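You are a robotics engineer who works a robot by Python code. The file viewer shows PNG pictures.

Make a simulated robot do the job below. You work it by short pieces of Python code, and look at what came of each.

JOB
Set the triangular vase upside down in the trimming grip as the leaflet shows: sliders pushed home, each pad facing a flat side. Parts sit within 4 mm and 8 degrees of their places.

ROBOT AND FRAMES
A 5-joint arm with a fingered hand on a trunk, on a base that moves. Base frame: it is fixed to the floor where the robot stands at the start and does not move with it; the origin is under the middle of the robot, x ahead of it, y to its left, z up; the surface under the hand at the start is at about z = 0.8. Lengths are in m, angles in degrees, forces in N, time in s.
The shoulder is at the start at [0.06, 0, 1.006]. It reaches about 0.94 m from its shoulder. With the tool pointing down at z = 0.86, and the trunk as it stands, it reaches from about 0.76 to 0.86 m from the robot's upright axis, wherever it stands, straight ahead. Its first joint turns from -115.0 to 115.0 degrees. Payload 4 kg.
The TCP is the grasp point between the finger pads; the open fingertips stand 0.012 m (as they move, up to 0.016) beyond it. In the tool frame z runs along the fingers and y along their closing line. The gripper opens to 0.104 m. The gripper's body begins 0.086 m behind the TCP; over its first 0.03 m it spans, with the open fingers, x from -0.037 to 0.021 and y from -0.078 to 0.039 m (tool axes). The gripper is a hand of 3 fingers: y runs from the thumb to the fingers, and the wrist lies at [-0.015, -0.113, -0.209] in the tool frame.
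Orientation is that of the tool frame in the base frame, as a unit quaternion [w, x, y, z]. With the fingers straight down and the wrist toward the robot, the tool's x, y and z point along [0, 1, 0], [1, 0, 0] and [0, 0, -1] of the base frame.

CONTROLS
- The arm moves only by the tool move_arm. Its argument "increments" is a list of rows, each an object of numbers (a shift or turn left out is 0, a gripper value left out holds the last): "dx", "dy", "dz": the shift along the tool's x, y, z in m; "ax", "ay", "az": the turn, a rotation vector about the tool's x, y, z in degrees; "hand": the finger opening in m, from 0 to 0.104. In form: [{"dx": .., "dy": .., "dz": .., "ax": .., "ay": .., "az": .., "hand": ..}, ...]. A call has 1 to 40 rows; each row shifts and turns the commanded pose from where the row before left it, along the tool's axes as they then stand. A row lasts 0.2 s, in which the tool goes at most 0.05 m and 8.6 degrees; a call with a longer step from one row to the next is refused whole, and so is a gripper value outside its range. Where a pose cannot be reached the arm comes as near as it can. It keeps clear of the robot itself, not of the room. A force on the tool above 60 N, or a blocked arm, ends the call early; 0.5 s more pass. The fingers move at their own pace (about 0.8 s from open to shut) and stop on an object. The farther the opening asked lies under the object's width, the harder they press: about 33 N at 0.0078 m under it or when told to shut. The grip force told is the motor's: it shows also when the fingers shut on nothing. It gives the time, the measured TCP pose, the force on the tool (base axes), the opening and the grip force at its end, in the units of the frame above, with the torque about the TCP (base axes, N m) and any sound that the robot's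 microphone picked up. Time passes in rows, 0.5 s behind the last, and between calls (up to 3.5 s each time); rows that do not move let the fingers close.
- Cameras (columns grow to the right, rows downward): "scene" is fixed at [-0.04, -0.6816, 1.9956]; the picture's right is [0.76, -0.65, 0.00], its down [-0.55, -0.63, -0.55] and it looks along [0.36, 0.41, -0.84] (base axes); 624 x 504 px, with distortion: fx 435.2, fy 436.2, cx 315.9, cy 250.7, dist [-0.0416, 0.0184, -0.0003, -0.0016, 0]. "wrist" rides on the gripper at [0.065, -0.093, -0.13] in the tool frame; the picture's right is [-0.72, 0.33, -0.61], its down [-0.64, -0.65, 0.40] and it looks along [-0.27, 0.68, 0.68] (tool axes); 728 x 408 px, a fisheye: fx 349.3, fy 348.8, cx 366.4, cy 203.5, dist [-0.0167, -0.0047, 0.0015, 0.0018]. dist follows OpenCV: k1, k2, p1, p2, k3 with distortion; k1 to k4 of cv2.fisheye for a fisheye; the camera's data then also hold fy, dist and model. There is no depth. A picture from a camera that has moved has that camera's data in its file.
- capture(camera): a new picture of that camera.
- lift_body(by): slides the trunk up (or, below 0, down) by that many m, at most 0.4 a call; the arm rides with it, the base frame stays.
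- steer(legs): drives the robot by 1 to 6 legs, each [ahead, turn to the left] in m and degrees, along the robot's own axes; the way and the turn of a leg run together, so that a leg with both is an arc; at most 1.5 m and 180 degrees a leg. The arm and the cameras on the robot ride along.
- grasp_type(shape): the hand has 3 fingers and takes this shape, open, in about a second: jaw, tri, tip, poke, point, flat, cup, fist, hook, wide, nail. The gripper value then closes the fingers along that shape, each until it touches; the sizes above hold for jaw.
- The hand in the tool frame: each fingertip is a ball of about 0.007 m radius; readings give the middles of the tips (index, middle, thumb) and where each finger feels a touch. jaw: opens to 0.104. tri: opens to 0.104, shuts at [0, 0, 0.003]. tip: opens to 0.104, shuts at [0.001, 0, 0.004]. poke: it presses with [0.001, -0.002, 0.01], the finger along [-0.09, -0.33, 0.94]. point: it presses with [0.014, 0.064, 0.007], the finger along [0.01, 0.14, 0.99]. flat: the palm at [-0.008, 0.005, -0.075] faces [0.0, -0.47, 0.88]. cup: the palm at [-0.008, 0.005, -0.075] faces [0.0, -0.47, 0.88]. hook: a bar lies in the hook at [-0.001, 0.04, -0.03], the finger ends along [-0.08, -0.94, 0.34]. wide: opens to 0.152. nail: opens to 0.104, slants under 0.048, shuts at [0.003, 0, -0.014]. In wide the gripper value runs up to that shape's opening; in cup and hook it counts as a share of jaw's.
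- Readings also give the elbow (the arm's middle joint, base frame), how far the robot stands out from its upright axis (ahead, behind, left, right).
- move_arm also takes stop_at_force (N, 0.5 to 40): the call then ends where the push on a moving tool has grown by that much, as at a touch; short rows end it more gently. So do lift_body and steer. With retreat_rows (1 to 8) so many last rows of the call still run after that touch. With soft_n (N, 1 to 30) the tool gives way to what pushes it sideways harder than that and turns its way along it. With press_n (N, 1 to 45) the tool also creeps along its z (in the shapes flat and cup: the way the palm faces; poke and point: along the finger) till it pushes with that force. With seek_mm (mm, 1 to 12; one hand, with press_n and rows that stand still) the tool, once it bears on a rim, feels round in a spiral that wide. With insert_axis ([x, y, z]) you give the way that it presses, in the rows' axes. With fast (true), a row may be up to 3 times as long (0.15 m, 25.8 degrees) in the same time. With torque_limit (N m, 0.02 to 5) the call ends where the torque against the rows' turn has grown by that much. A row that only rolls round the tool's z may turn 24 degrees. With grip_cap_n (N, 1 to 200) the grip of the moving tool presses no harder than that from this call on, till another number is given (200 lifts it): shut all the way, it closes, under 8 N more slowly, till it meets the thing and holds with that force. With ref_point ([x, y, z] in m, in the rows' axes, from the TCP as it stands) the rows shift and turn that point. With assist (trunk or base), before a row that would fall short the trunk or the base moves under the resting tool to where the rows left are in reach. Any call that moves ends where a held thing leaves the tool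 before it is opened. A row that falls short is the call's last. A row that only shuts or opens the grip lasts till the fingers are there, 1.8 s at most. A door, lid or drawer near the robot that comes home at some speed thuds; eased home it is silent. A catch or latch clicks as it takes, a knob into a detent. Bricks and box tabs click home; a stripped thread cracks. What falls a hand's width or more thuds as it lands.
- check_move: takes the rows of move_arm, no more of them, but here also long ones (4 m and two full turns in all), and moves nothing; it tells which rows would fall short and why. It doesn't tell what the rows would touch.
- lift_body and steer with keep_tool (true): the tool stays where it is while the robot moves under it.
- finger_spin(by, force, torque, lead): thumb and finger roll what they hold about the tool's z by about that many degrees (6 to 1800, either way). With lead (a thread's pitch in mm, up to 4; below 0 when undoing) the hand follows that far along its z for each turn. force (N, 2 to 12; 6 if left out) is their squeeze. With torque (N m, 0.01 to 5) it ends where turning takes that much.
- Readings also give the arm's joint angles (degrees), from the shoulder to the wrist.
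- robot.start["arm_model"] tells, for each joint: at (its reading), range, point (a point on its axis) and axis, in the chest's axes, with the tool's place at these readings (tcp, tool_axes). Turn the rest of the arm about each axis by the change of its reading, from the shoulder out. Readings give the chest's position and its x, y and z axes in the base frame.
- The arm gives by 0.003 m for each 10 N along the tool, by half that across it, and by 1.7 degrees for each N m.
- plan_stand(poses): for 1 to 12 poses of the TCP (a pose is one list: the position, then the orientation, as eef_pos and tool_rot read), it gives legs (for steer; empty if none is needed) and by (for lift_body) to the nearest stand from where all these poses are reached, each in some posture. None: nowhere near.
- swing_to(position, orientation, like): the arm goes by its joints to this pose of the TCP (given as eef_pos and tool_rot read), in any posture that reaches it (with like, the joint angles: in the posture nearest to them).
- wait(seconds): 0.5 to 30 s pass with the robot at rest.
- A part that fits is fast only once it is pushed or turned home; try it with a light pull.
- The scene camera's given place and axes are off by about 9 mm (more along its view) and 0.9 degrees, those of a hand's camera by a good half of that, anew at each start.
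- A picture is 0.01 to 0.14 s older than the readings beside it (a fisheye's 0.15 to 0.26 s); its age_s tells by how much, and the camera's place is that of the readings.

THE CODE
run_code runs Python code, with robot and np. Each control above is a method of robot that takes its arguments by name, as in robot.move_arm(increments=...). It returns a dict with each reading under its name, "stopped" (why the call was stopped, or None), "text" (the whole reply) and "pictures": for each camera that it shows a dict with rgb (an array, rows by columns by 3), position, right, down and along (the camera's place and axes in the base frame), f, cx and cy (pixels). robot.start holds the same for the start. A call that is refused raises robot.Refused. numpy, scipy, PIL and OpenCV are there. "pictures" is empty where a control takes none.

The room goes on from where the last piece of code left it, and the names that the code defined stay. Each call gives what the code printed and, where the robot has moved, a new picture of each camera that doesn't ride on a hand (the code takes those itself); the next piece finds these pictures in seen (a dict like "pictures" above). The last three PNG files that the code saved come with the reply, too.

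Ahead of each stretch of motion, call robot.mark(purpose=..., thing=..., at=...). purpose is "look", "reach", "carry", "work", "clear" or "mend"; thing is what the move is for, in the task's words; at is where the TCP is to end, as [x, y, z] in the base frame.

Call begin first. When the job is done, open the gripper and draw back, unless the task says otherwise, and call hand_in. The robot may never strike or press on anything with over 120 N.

Request:
begin()

```text
The code runs in /workdir/runs/start0.
clock: 0.0
eef_pos: [0.3889, -0.201, 1.0194]
tool_rot: [-0.002, 0.884, 0.468, 0.002]
wrist_force: [-0.3, 0.2, -0.3]
torque: [0.03, 0.0, 0.01]
finger_gap: 0.1036
finger_force: 0.0
shape: jaw
fingertips: [[0.0065, 0.0582, 0.0038], [-0.0106, 0.0585, 0.0043], [0.0003, -0.0591, 0.0011]]
joint angles: [33.7, -17.6, 0.0, 132.0, 0.0, 28.6, 0.5]
elbow: [0.0031, 0.035, 1.3424]
trunk travel left (down, up): [-0.519, 0.471]
robot x, y, heading: [0.0007, 0.0015, 0.1]
stands out: [0.451, 0.286, 0.326, 0.326]
chest position: [-0.0001, -0.0006, 1.0069]
chest axes: [[1.0, 0.0, 0.0], [0.0, 1.0, -0.0001], [0.0, 0.0001, 1.0]]
at 0 s; pictures: scene
```

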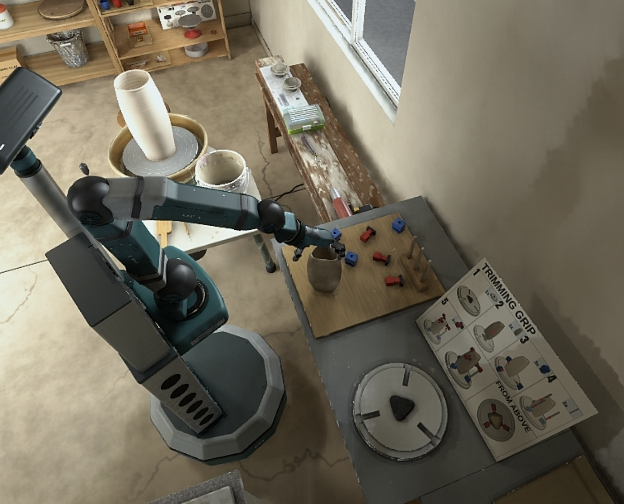

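```python
import cv2, json
from PIL import Image
print({k:(v if k not in('pictures',) else None) for k,v in robot.start.items()})
s=robot.capture(camera='scene'); w=robot.capture(camera='wrist')
print(s.keys())
S=s['pictures']['scene']; W=w['pictures']['wrist']
print({k:v for k,v in S.items() if k!='rgb'}); print({k:v for k,v in W.items() if k!='rgb'})
def crop(P,x0,y0,x1,y1,k,name):
    im=P['rgb'] if isinstance(P,dict) else P
    c=cv2.resize(np.ascontiguousarray(im[y0:y1,x0:x1]),None,fx=k,fy=k,interpolation=cv2.INTER_CUBIC)
    Image.fromarray(c).save(name)
crop(S,400,245,610,475,5,'leaf.png')
crop(S,270,190,460,345,6,'board.png')
crop(W,0,0,728,408,2,'w.png')
```

```text
{'stopped': None, 'text': 'clock: 0.0\neef_pos: [0.3889, -0.201, 1.0194]\ntool_rot: [-0.002, 0.884, 0.468, 0.002]\nwrist_force: [-0.3, 0.2, -0.3]\ntorque: [0.03, 0.0, 0.01]\nfinger_gap: 0.1036\nfinger_force: 0.0\nshape: jaw\nfingertips: [[0.0065, 0.0582, 0.0038], [-0.0106, 0.0585, 0.0043], [0.0003, -0.0591, 0.0011]]\njoint angles: [33.7, -17.6, 0.0, 132.0, 0.0, 28.6, 0.5]\nelbow: [0.0031, 0.035, 1.3424]\ntrunk travel left (down, up): [-0.519, 0.471]\nrobot x, y, heading: [0.0007, 0.0015, 0.1]\nstands out: [0.451, 0.286, 0.326, 0.326]\nchest position: [-0.0001, -0.0006, 1.0069]\nchest axes: [[1.0, 0.0, 0.0], [0.0, 1.0, -0.0001], [0.0, 0.0001, 1.0]]', 'clock': 0.0, 'eef_pos': [0.3889, -0.201, 1.0194], 'tool_rot': [-0.002, 0.884, 0.468, 0.002], 'wrist_force': [-0.3, 0.2, -0.3], 'torque': [0.03, 0.0, 0.01], 'finger_gap': 0.1036, 'finger_force': 0.0, 'shape': 'jaw', 'fingertips': [[0.0065, 0.0582, 0.0038], [-0.0106, 0.0585, 0.0043], [0.0003, -0.0591, 0.0011]], 'joint angles': [33.7, -17.6, 0.0, 132.0, 0.0, 28.6, 0.5], 'elbow': [0.0031, 0.035, 1.3424], 'trunk travel left (down, up)': [-0.519, 0.471], 'robot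 x, y, heading': [0.0007, 0.0015, 0.1], 'stands out': [0.451, 0.286, 0.326, 0.326], 'chest position': [-0.0001, -0.0006, 1.0069], 'chest axes': [[1.0, 0.0, 0.0], [0.0, 1.0, -0.0001], [0.0, 0.0001, 1.0]], 'pictures': None, 'arm_model': {'at': [33.74, -17.64, 0.0, 132.02, 0.0, 28.62, 0.53], 'range': [[-112.0, 112.0], [-18.0, 155.0], [0.0, 0.0], [2.0, 147.0], [0.0, 0.0], [-115.0, 115.0], [-172.0, 172.0]], 'point': [[0.06, -0.0001, -0.0999], [0.06, -0.0001, 0.0001], [0.0344, 0.0171, 0.0971], [0.0041, 0.0373, 0.3348], [0.1029, -0.0287, 0.322], [0.2856, -0.1507, 0.2225], [0.3206, -0.1741, 0.1665]], 'axis': [[0.0, 0.0001, -1.0], [0.5554, 0.8316, 0.0], [0.0, 0.0, 0.0], [0.5554, 0.8316, 0.0], [0.0, 0.0, 0.0], [0.5554, 0.8316, 0.0], [0.5005, -0.3342, -0.7986]], 'slides': [False, False, False, False, False, False, False], 'tcp': [0.3886, -0.201, 0.0133], 'tool_axes': [[0.5615, 0.8275, 0.0056], [0.8275, -0.5615, 0.0], [0.0031, 0.0046, -1.0]]}}
dict_keys(['stopped', 'text', 'taken', 'pictures'])
{'position': array([-0.04  , -0.6816,  1.9956]), 'right': array([ 0.7567, -0.6537,  0.    ]), 'down': array([-0.5473, -0.6335, -0.547 ]), 'along': array([ 0.3575,  0.4139, -0.8372]), 'f': 435.2, 'cx': 315.9, 'cy': 250.7, 'fy': 436.2, 'dist': array([-0.0416,  0.0184, -0.0003, -0.0016,  0.    ]), 'model': 'radial', 'age_s': 0.048}
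{'position': array([ 0.3486, -0.095 ,  1.1507]), 'right': array([-0.1377, -0.781 ,  0.6093]), 'down': array([-0.8987, -0.16  , -0.4082]), 'along': array([ 0.4162, -0.6038, -0.6798]), 'f': 349.3, 'cx': 366.4, 'cy': 203.5, 'fy': 348.8, 'dist': array([-0.0167, -0.0047,  0.0015,  0.0018]), 'model': 'fisheye', 'age_s': 0.202}
at 0 s; pictures: leaf.png, board.png, w.png
```

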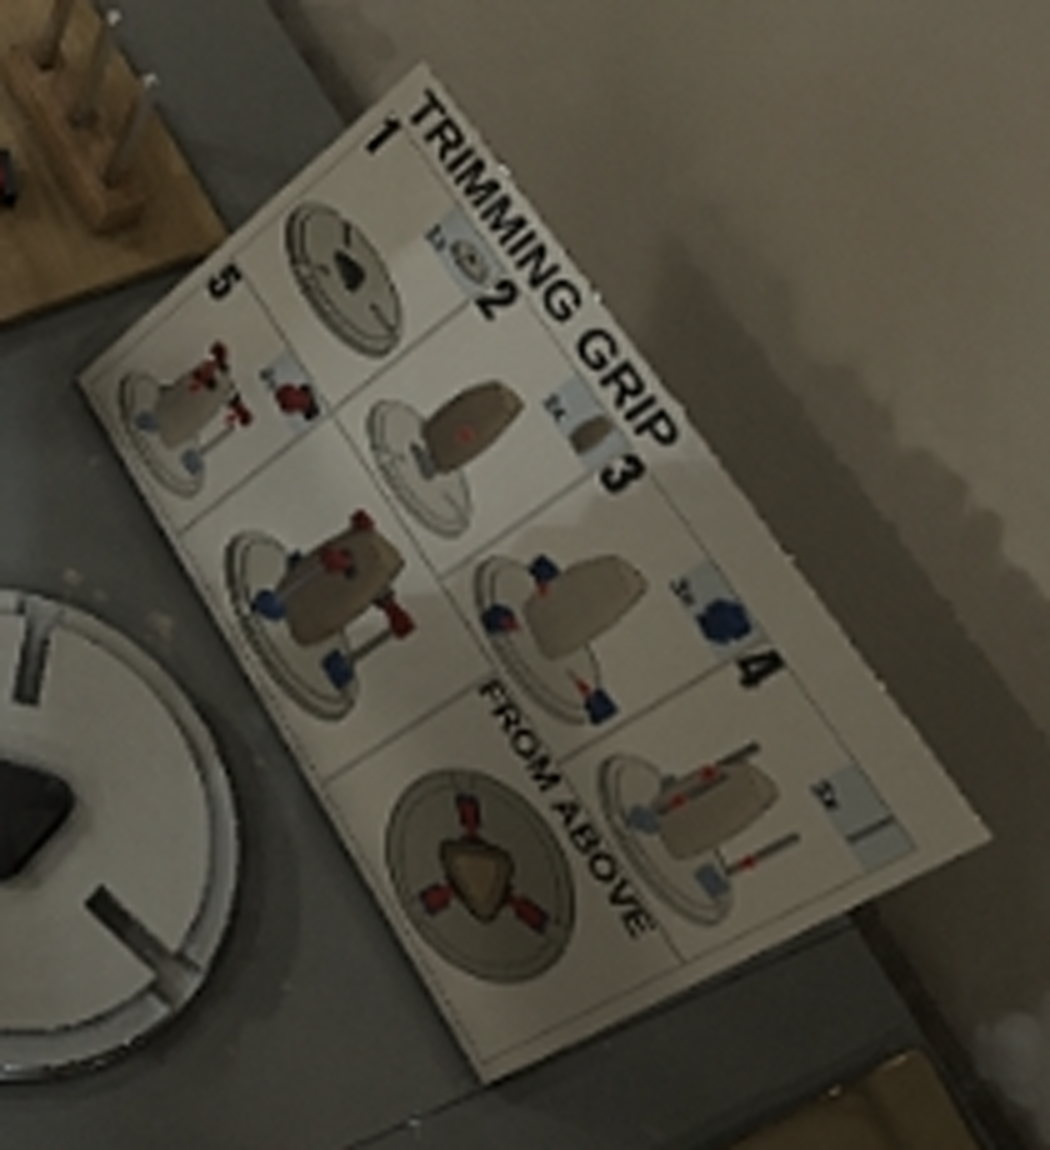

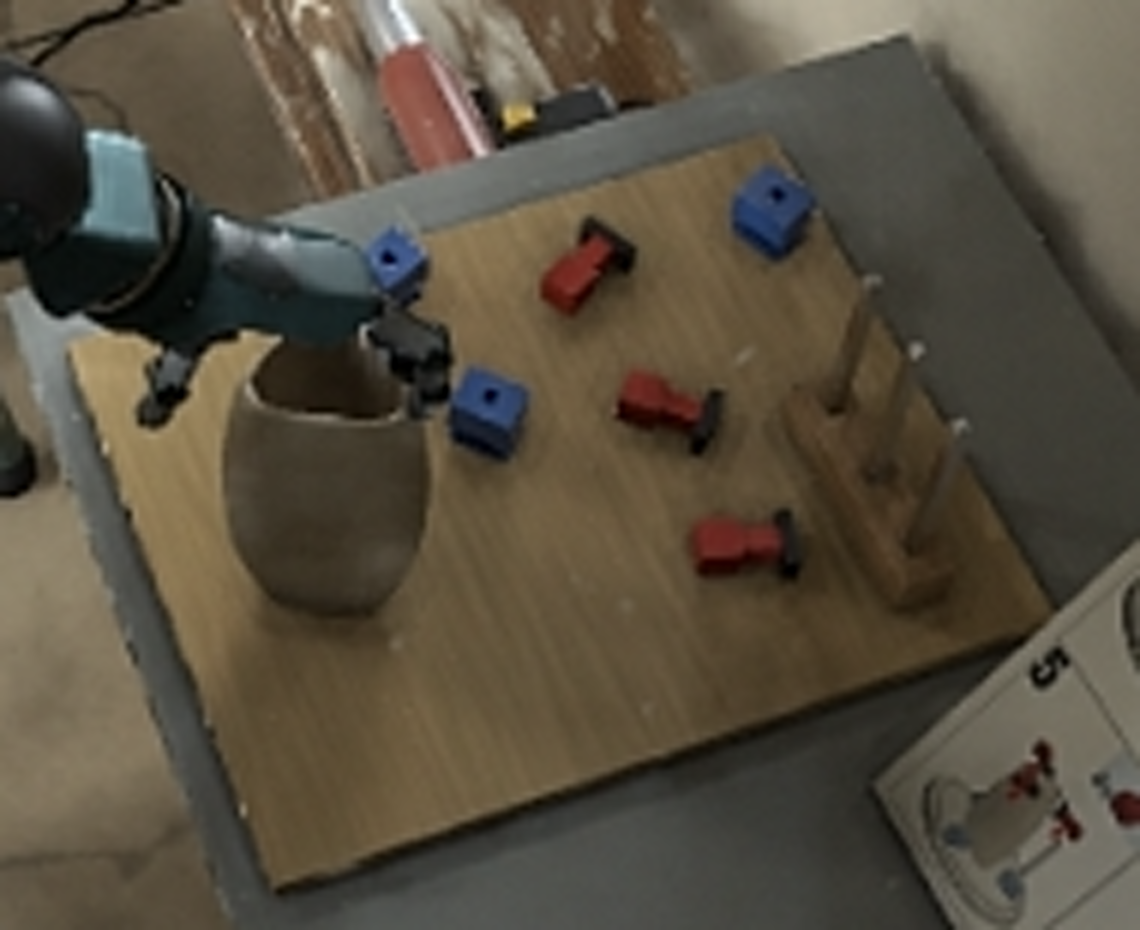

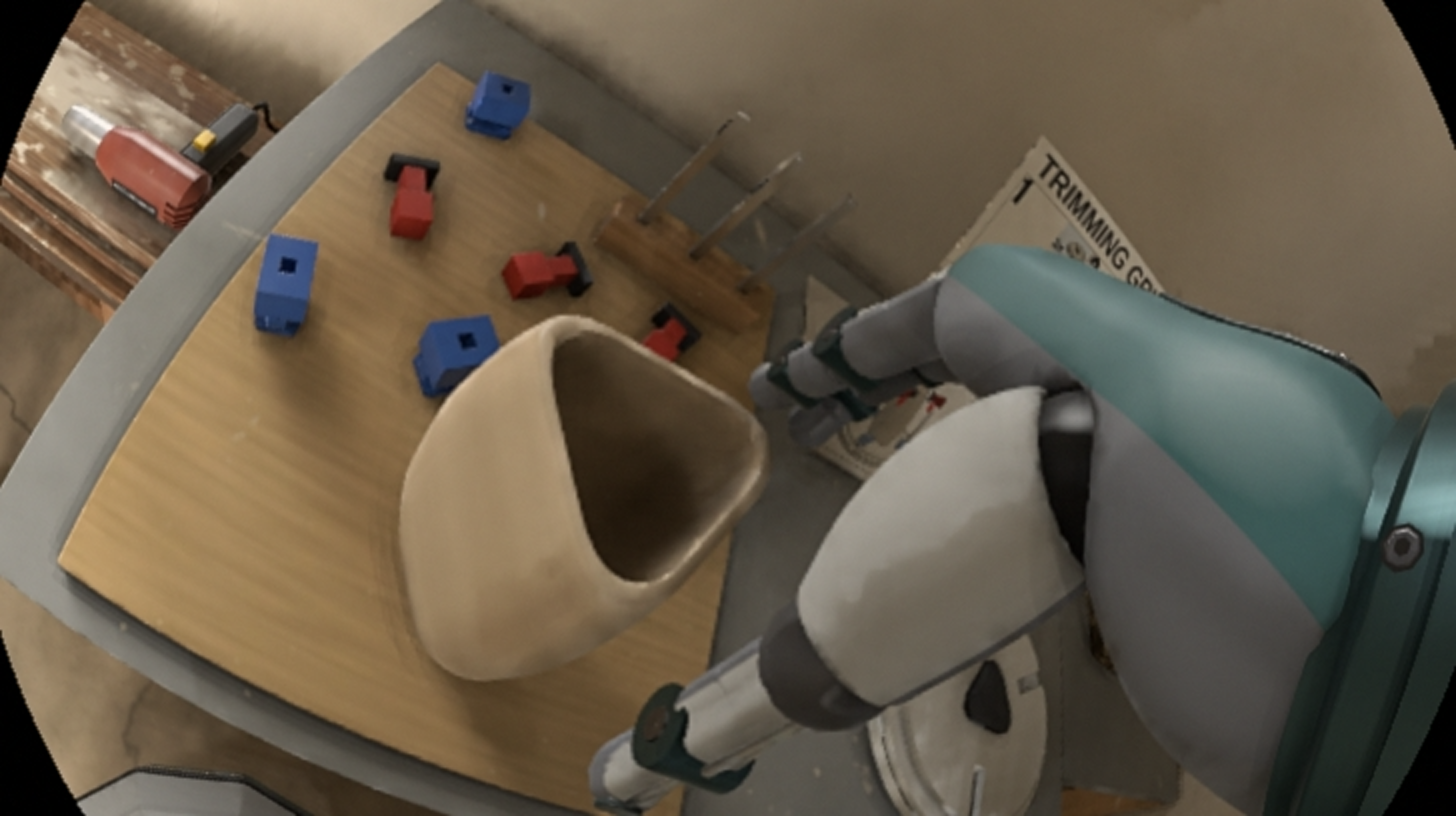

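```python
from scipy.spatial.transform import Rotation as Rot
from scipy.optimize import least_squares
def avg(cam,n=6):
    Ps=[robot.capture(camera=cam)['pictures'][cam] for i in range(n)]
    P=dict(Ps[-1]); P['rgb']=np.clip(np.mean([p['rgb'].astype(float) for p in Ps],0)+.5,0,255).astype(np.uint8); return P
def camR(P):
    R=np.array([P['right'],P['down'],P['along']],float).T
    u,_,vt=np.linalg.svd(R); return u@vt
def KK(P): return np.array([[P['f'],0,P['cx']],[0,P['fy'],P['cy']],[0,0,1.]])
def proj(P,X):
    X=np.atleast_2d(np.array(X,float)); c=(X-P['position'])@camR(P); d=P['dist']
    if P['model']=='fisheye':
        r=np.hypot(c[:,0],c[:,1]); th=np.arctan2(r,c[:,2]); td=th*(1+d[0]*th**2+d[1]*th**4+d[2]*th**6+d[3]*th**8)
        x=c[:,0]/np.maximum(r,1e-12)*td; y=c[:,1]/np.maximum(r,1e-12)*td
    else:
        a=c[:,0]/c[:,2]; b=c[:,1]/c[:,2]; r2=a*a+b*b; k=1+d[0]*r2+d[1]*r2**2+d[4]*r2**3
        x=a*k+2*d[2]*a*b+d[3]*(r2+2*a*a); y=b*k+d[2]*(r2+2*b*b)+2*d[3]*a*b
    return np.stack([x*P['f']+P['cx'],y*P['fy']+P['cy']],1)
def ray(P,uv):
    uv=np.atleast_2d(np.array(uv,float)); d=P['dist']
    if P['model']=='fisheye':
        x=(uv[:,0]-P['cx'])/P['f']; y=(uv[:,1]-P['cy'])/P['fy']; td=np.hypot(x,y); th=td.copy()
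        for i in range(20): th=td/(1+d[0]*th**2+d[1]*th**4+d[2]*th**6+d[3]*th**8)
        c=np.stack([x/np.maximum(td,1e-12)*np.sin(th),y/np.maximum(td,1e-12)*np.sin(th),np.cos(th)],1)
    else:
        q=cv2.undistortPoints(uv.reshape(-1,1,2),KK(P),np.array(d)).reshape(-1,2); c=np.c_[q,np.ones(len(q))]; c/=np.linalg.norm(c,axis=1)[:,None]
    return c@camR(P).T
def onz(P,uv,z):
    r=ray(P,uv); t=(z-P['position'][2])/r[:,2]; return P['position']+r*t[:,None]
def tri(obs):
    A=np.zeros((3,3)); b=np.zeros(3)
    for P,uv in obs:
        r=ray(P,uv)[0]; M=np.eye(3)-np.outer(r,r); A+=M; b+=M@P['position']
    X=np.linalg.solve(A,b); return X,[np.round(proj(P,X)[0]-np.array(uv),1).tolist() for P,uv in obs]
np.set_printoptions(precision=4,suppress=True)
S0=avg('scene',10); W0=avg('wrist',10)
def enh(im,g=0.7):
    f=im.astype(float); f=f/np.percentile(f,99.5); return (np.clip(f,0,1)**g*255).astype(np.uint8)
src=np.float32([[425/5+400,62/5+245],[992/5+400,835/5+245],[485/5+400,1085/5+245],[75/5+400,378/5+245]])-0.4
H=cv2.getPerspectiveTransform(src,np.float32([[0,0],[1500,0],[1500,1000],[0,1000]]))
Image.fromarray(enh(cv2.warpPerspective(S0['rgb'],H,(1500,1000),flags=cv2.INTER_LANCZOS4),0.9)).save('leaf.png')
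crop(enh(S0['rgb']),340,350,460,470,8,'disc.png')
crop(S0,0,0,624,504,2,'s.png')
```

```text
at 0 s; pictures: leaf.png, disc.png, s.png
```

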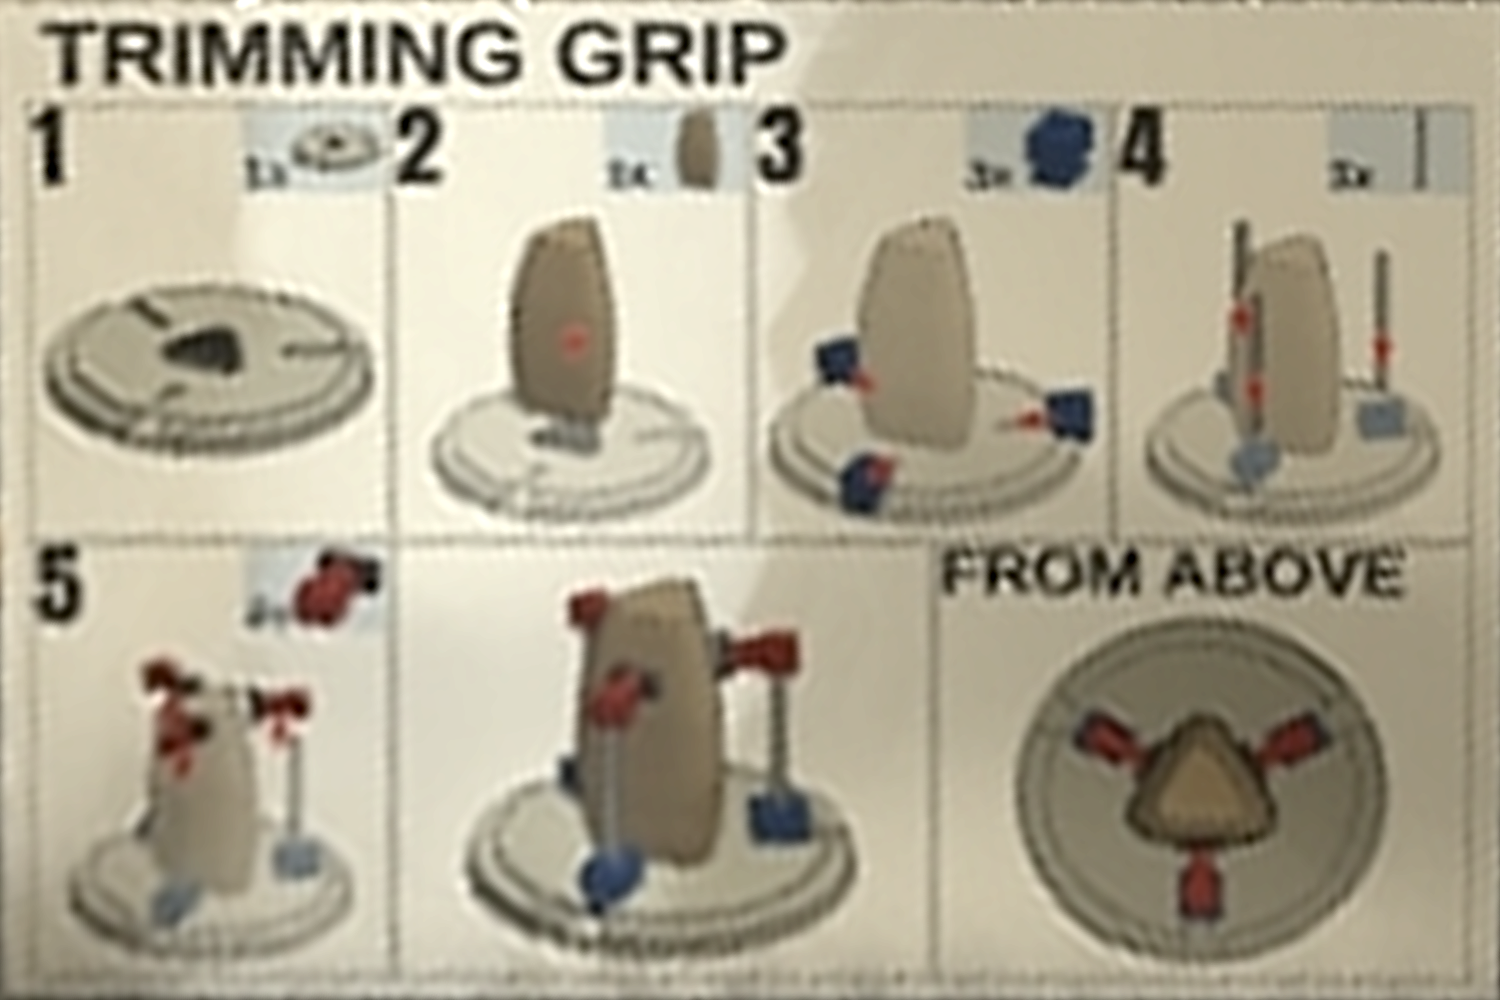

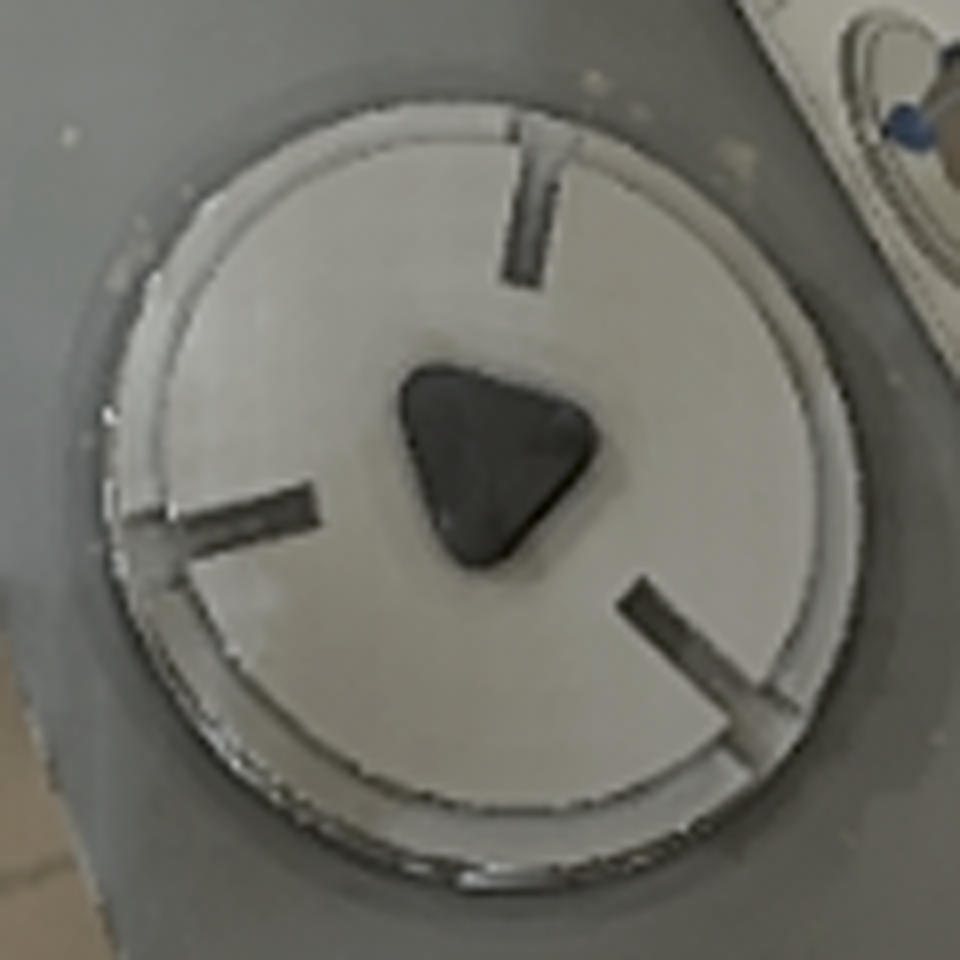

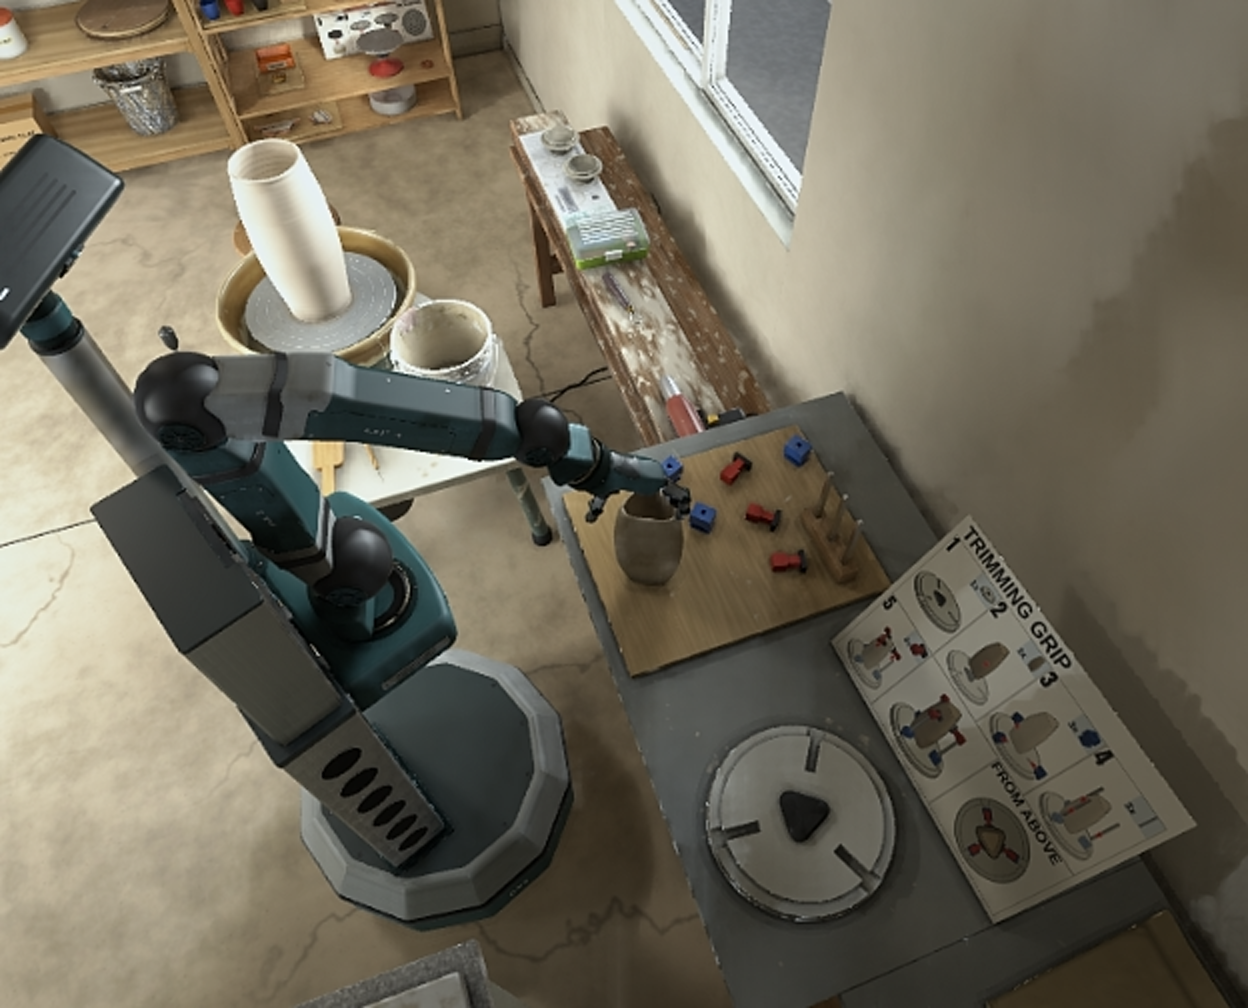

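```python
def grid(P,x0,y0,x1,y1,k,name,step=10,pts=None,g=None,lines=None):
    im=P['rgb']
    c=np.ascontiguousarray(im[y0:y1,x0:x1])
    if g: c=enh(c,g)
    c=cv2.resize(c,None,fx=k,fy=k,interpolation=cv2.INTER_CUBIC)
    for x in range(int(np.ceil(x0/step)*step),x1,step):
        u=int((x-x0+.5)*k-.5); cv2.line(c,(u,0),(u,8),(255,255,0),1); cv2.putText(c,str(x),(u-12,22),0,0.4,(255,255,0),1)
    for y in range(int(np.ceil(y0/step)*step),y1,step):
        v=int((y-y0+.5)*k-.5); cv2.line(c,(0,v),(8,v),(255,255,0),1); cv2.putText(c,str(y),(10,v+4),0,0.4,(255,255,0),1)
    if pts is not None:
        for p in proj(P,pts):
            cv2.circle(c,(int(round((p[0]-x0+.5)*k-.5)),int(round((p[1]-y0+.5)*k-.5))),2,(0,255,0),-1)
    if lines is not None:
        for L in lines:
            L=np.array(L); LL=np.concatenate([np.linspace(L[i],L[i+1],6) for i in range(len(L)-1)])
            p=(proj(P,LL)-[x0,y0]+.5)*k-.5
            cv2.polylines(c,[np.round(p*16).astype(np.int32)],False,(0,255,0),1,cv2.LINE_AA,4)
    Image.fromarray(c).save(name)
def px(x0,y0,k):
    return lambda u,v:((u+.5)/k-.5+x0,(v+.5)/k-.5+y0)
grid(W0,110,20,310,210,6,'a.png',g=0.8)
grid(W0,240,40,440,200,7,'b.png',g=0.8)
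grid(S0,320,205,440,305,10,'c.png',g=0.8)
```

```text
at 0 s; pictures: a.png, b.png, c.png
```

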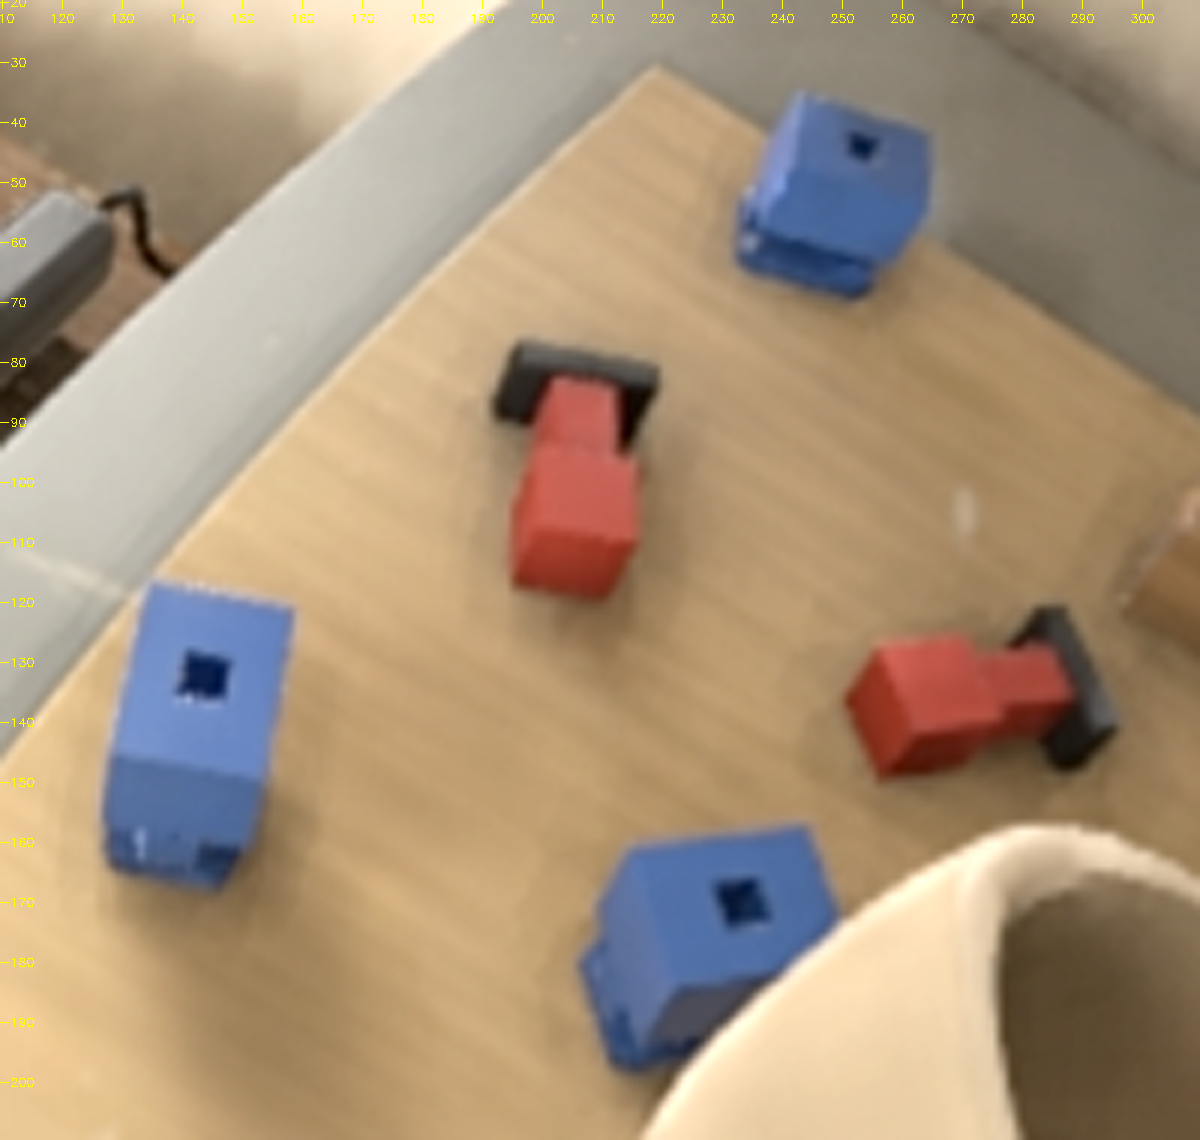

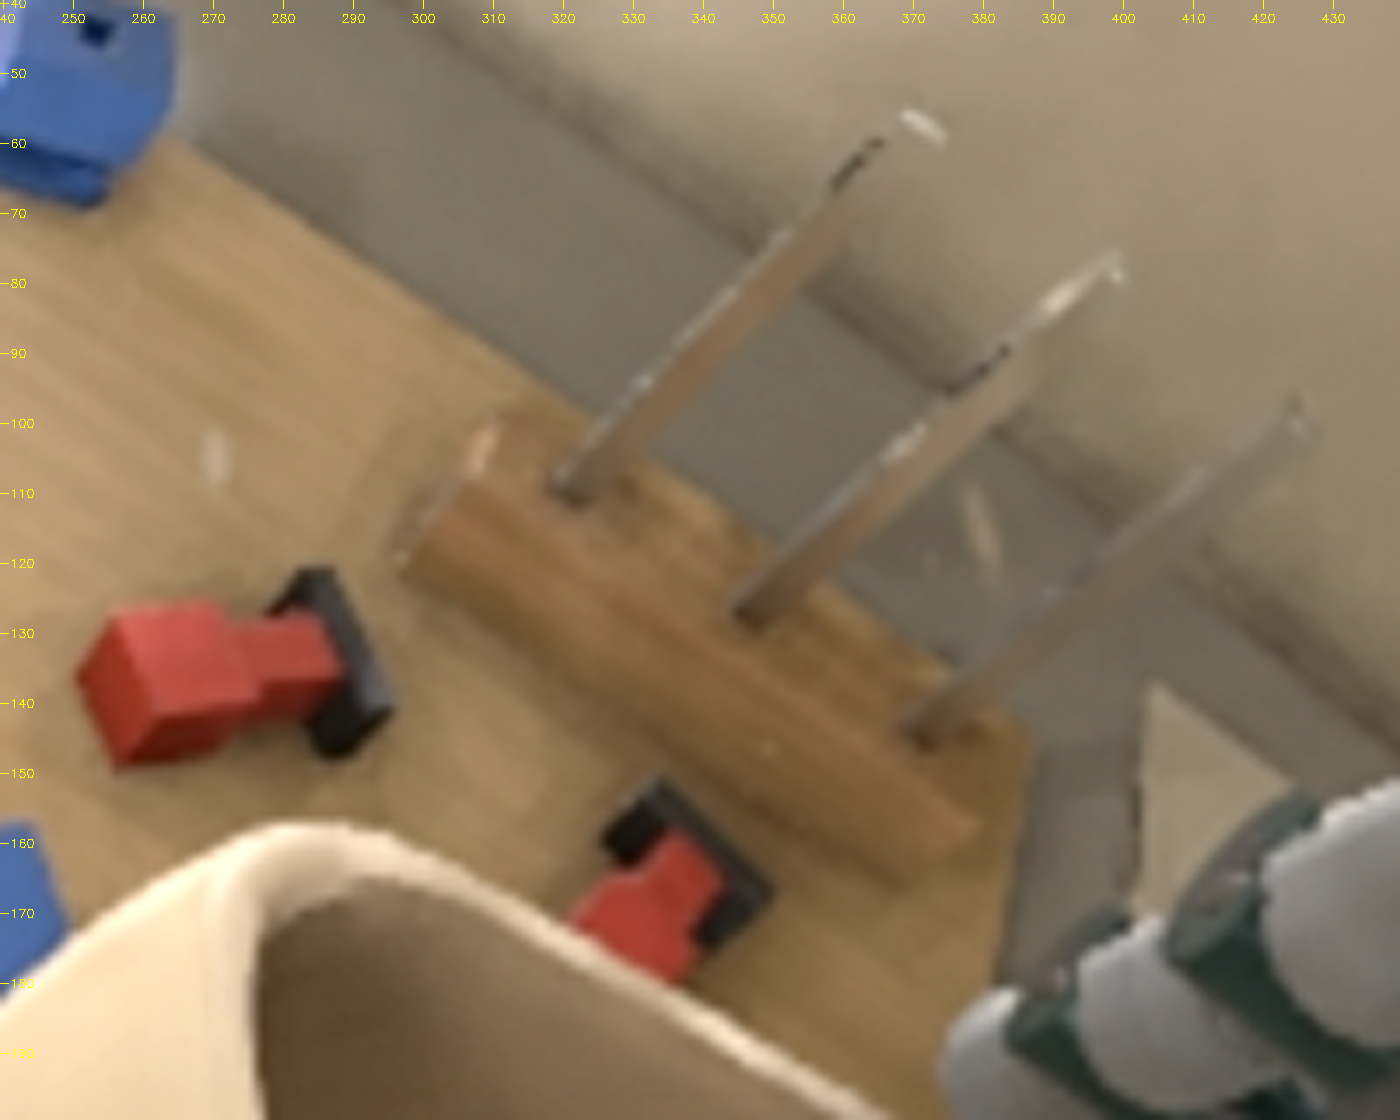

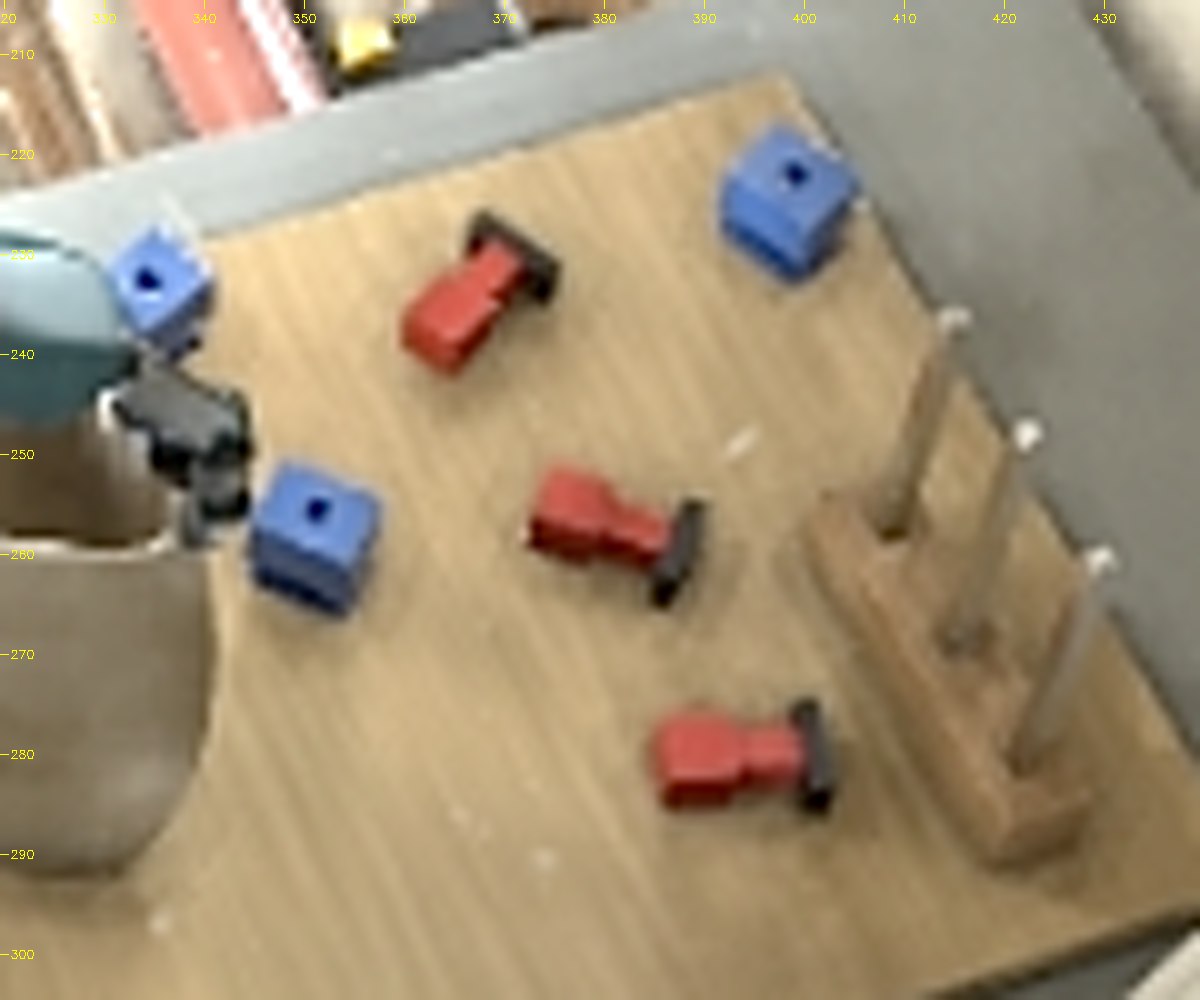

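```python
a=px(110,20,6); b=px(240,40,7); c=px(320,205,10)
pairs={'A_hole':(a(203,675),c(149,279)),'B_hole':(a(742,901),c(318,509)),'C_hole':(a(862,147),c(797,174)),
'board_fl':(a(660,65),c(785,72)),'rod1top':(b(922,128),c(955,320)),'rod2top':(b(1110,272),c(1028,434)),'rod3top':(b(1297,420),c(1100,560)),
'rod1bot':(b(572,490),c(893,525)),'rod2bot':(b(752,612),c(958,643)),'rod3bot':(b(922,730),c(1022,760)),
'speck':(a(965,512),c(741,442)),
'board_nl':((60/2,562/2),(270+68/6,190+343/6)),
'board_fr':(b(1030,738),(270+1055/6,190+612/6)),
}
for k,(w_,s_) in pairs.items():
    X,e=tri([(W0,w_),(S0,s_)]); print(k,X,e)
grid(W0,180,140,400,360,5,'a.png',g=0.8)
grid(S0,290,230,360,305,14,'b.png',g=0.8)
grid(W0,420,300,560,408,8,'c.png',g=0.8)
d=px(340,350,8)
for uv in [(440,375),(590,430),(478,560),(522,287),(316,505),(630,592),(482,105),(105,470),(865,530),(510,885)]:
    print(uv,onz(S0,d(*uv),0.82))
```

```text
A_hole [ 0.5574 -0.0891  0.839 ] [[0.8, 10.5], [1.2, -3.0]]
B_hole [ 0.5381 -0.192   0.8368] [[-0.3, 8.7], [1.6, -2.5]]
C_hole [ 0.7416 -0.2012  0.8482] [[1.2, 6.4], [0.3, -2.9]]
board_fl [ 0.7919 -0.1544  0.8157] [[1.4, 5.6], [0.1, -2.7]]
rod1top [ 0.6659 -0.3138  0.9527] [[0.5, 6.0], [0.6, -2.5]]
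rod2top [ 0.6523 -0.3551  0.9518] [[0.2, 5.6], [0.7, -2.4]]
rod3top [ 0.6354 -0.3978  0.9524] [[0.1, 5.4], [0.9, -2.4]]
rod1bot [ 0.6697 -0.315   0.8371] [[0.2, 5.3], [0.9, -2.3]]
rod2bot [ 0.6535 -0.358   0.8364] [[0.0, 5.2], [1.0, -2.2]]
rod3bot [ 0.6366 -0.3997  0.837 ] [[-0.1, 4.8], [1.1, -2.1]]
speck [ 0.6754 -0.2497  0.8072] [[0.4, 6.5], [0.9, -2.7]]
board_nl [0.4225 0.0374 0.7228] [[-0.7, 0.8], [0.4, -0.0]]
board_fr [ 0.6798 -0.4689  0.8039] [[-0.1, 3.0], [0.8, -1.5]]
(440, 375) [[ 0.3184 -0.5875  0.82  ]]
(590, 430) [[ 0.3429 -0.6327  0.82  ]]
(478, 560) [[ 0.2849 -0.6367  0.82  ]]
(522, 287) [[ 0.3605 -0.5854  0.82  ]]
(316, 505) [[ 0.2575 -0.5899  0.82  ]]
(630, 592) [[ 0.3147 -0.676   0.82  ]]
(482, 105) [[ 0.3963 -0.533   0.82  ]]
(105, 470) [[ 0.2132 -0.5365  0.82  ]]
(865, 530) [[ 0.3869 -0.7138  0.82  ]]
(510, 885) [[ 0.222  -0.7102  0.82  ]]
at 0 s; pictures: a.png, b.png, c.png
```

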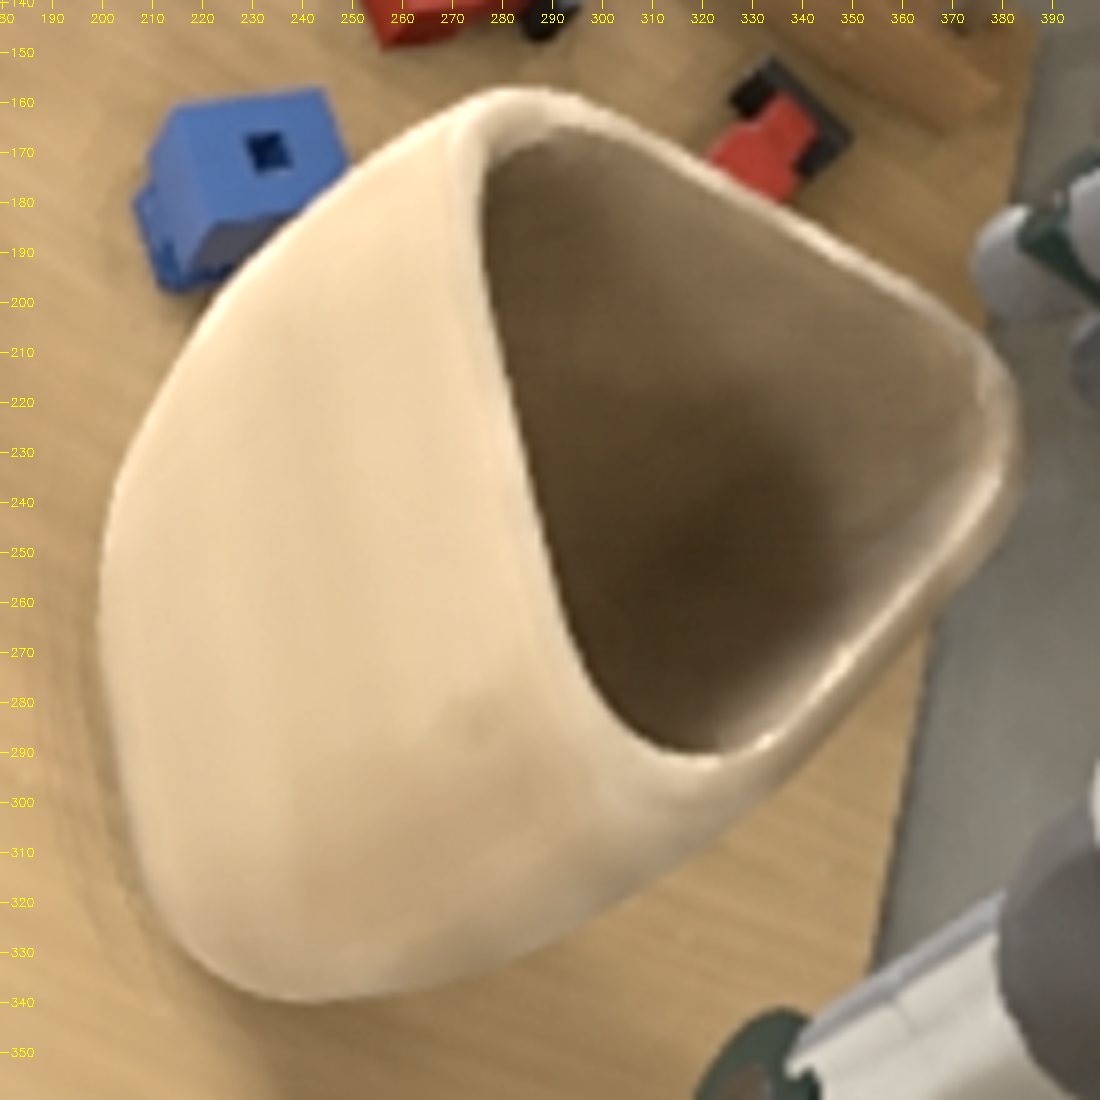

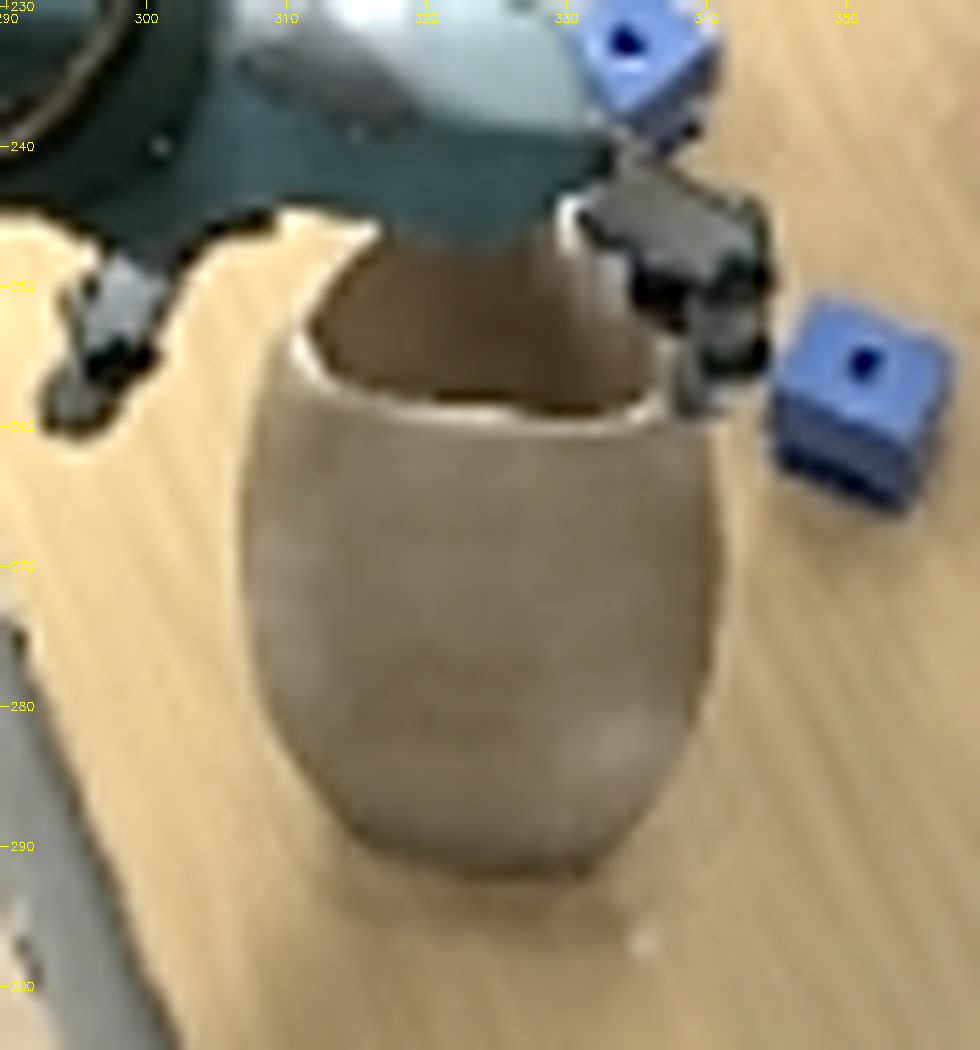

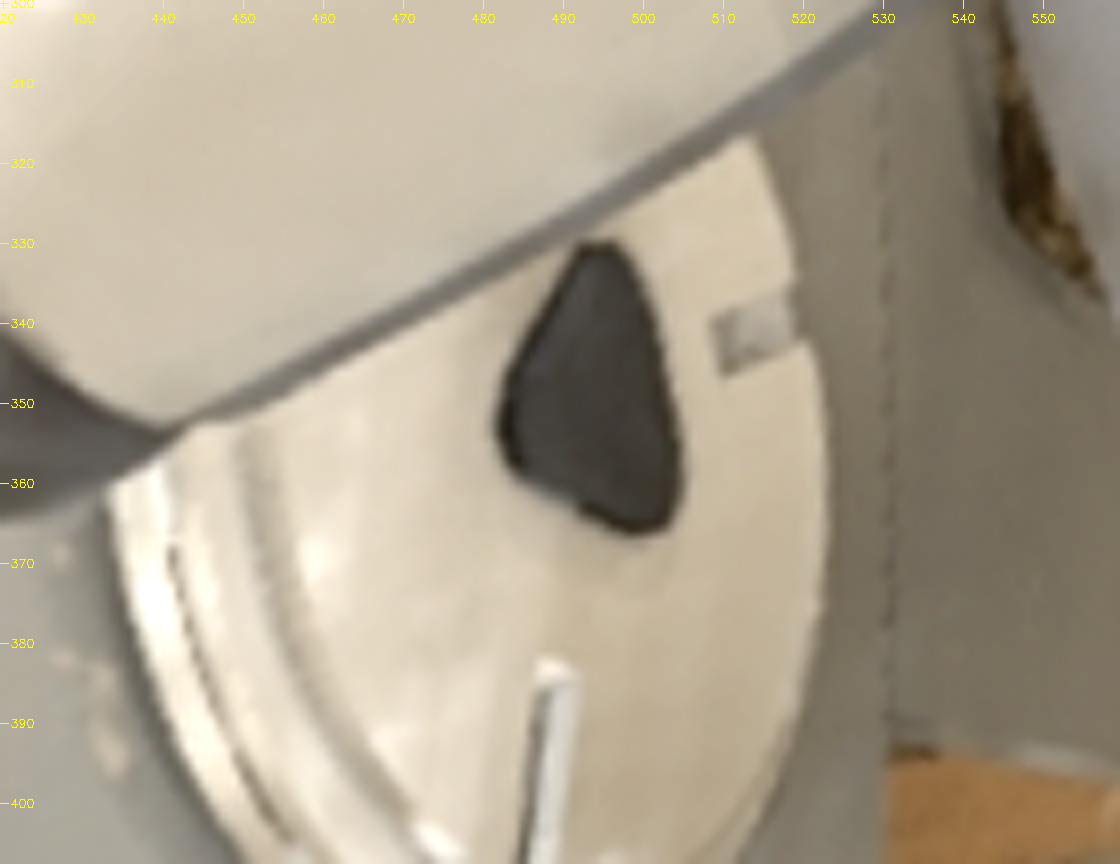

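```python
def q2R(q): return Rot.from_quat([q[1],q[2],q[3],q[0]]).as_matrix()
def R2q(R):
    q=Rot.from_matrix(R).as_quat(); return [float(q[3]),float(q[0]),float(q[1]),float(q[2])]
st=robot.start
p0=np.array(st['eef_pos']); R0=q2R(st['tool_rot'])
tips=np.array(st['fingertips'])@R0.T+p0
print(proj(W0,tips),proj(S0,tips),proj(S0,[st['elbow']]))
print('cam in tool',R0.T@(W0['position']-p0),(R0.T@camR(W0)).T)
print(s['text'],s['taken'],w['text'])
grid(W0,350,140,470,260,8,'a.png',g=0.8,pts=tips)
grid(W0,280,320,400,408,8,'b.png',g=0.8,pts=tips)
am=st['arm_model']
jp=np.array(am['point'])+np.array(st['chest position'])
grid(S0,40,150,360,330,4,'c.png',g=0.8,pts=np.r_[tips,jp],step=20)
for z in (0,0.4,0.8):
    print(z,onz(S0,[(150,503),(240,470),(245,500)],z))
print('table',onz(S0,[(270,241),(421,196),(365,503),(421,500),(567,431)],0.79))
print('left table',onz(S0,[(180,252),(262,230),(250,170)],0.5),onz(S0,[(271,272),(273,152)],0.0))
```

```text
[[381.4408 193.1364]
 [400.558  211.0359]
 [311.3709 379.7219]] [[340.7717 245.4557]
 [341.7997 250.82  ]
 [297.8692 250.9733]] [[ 96.7205 190.0833]]
cam in tool [ 0.0657 -0.0931 -0.1308] [[-0.7199  0.3241 -0.6137]
 [-0.6398 -0.6527  0.4058]
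 [-0.269   0.6848  0.6772]]
taken  taken
0 [[-0.4815 -0.1747  0.    ]
 [-0.1357 -0.3112  0.    ]
 [-0.1847 -0.4141 -0.    ]]
0.4 [[-0.393  -0.2763  0.4   ]
 [-0.1165 -0.3855  0.4   ]
 [-0.1557 -0.4677  0.4   ]]
0.8 [[-0.3045 -0.3779  0.8   ]
 [-0.0974 -0.4597  0.8   ]
 [-0.1267 -0.5213  0.8   ]]
table [[ 0.3836  0.0446  0.79  ]
 [ 0.917  -0.1558  0.79  ]
 [ 0.0887 -0.7156  0.79  ]
 [ 0.196  -0.801   0.79  ]
 [ 0.6065 -0.9504  0.79  ]]
left table [[0.1722 0.4178 0.5   ]
 [0.4943 0.2862 0.5   ]
 [0.6597 0.5998 0.5   ]] [[0.5438 0.3589 0.    ]
 [1.0987 1.059  0.    ]]
at 0 s; pictures: a.png, b.png, c.png
```

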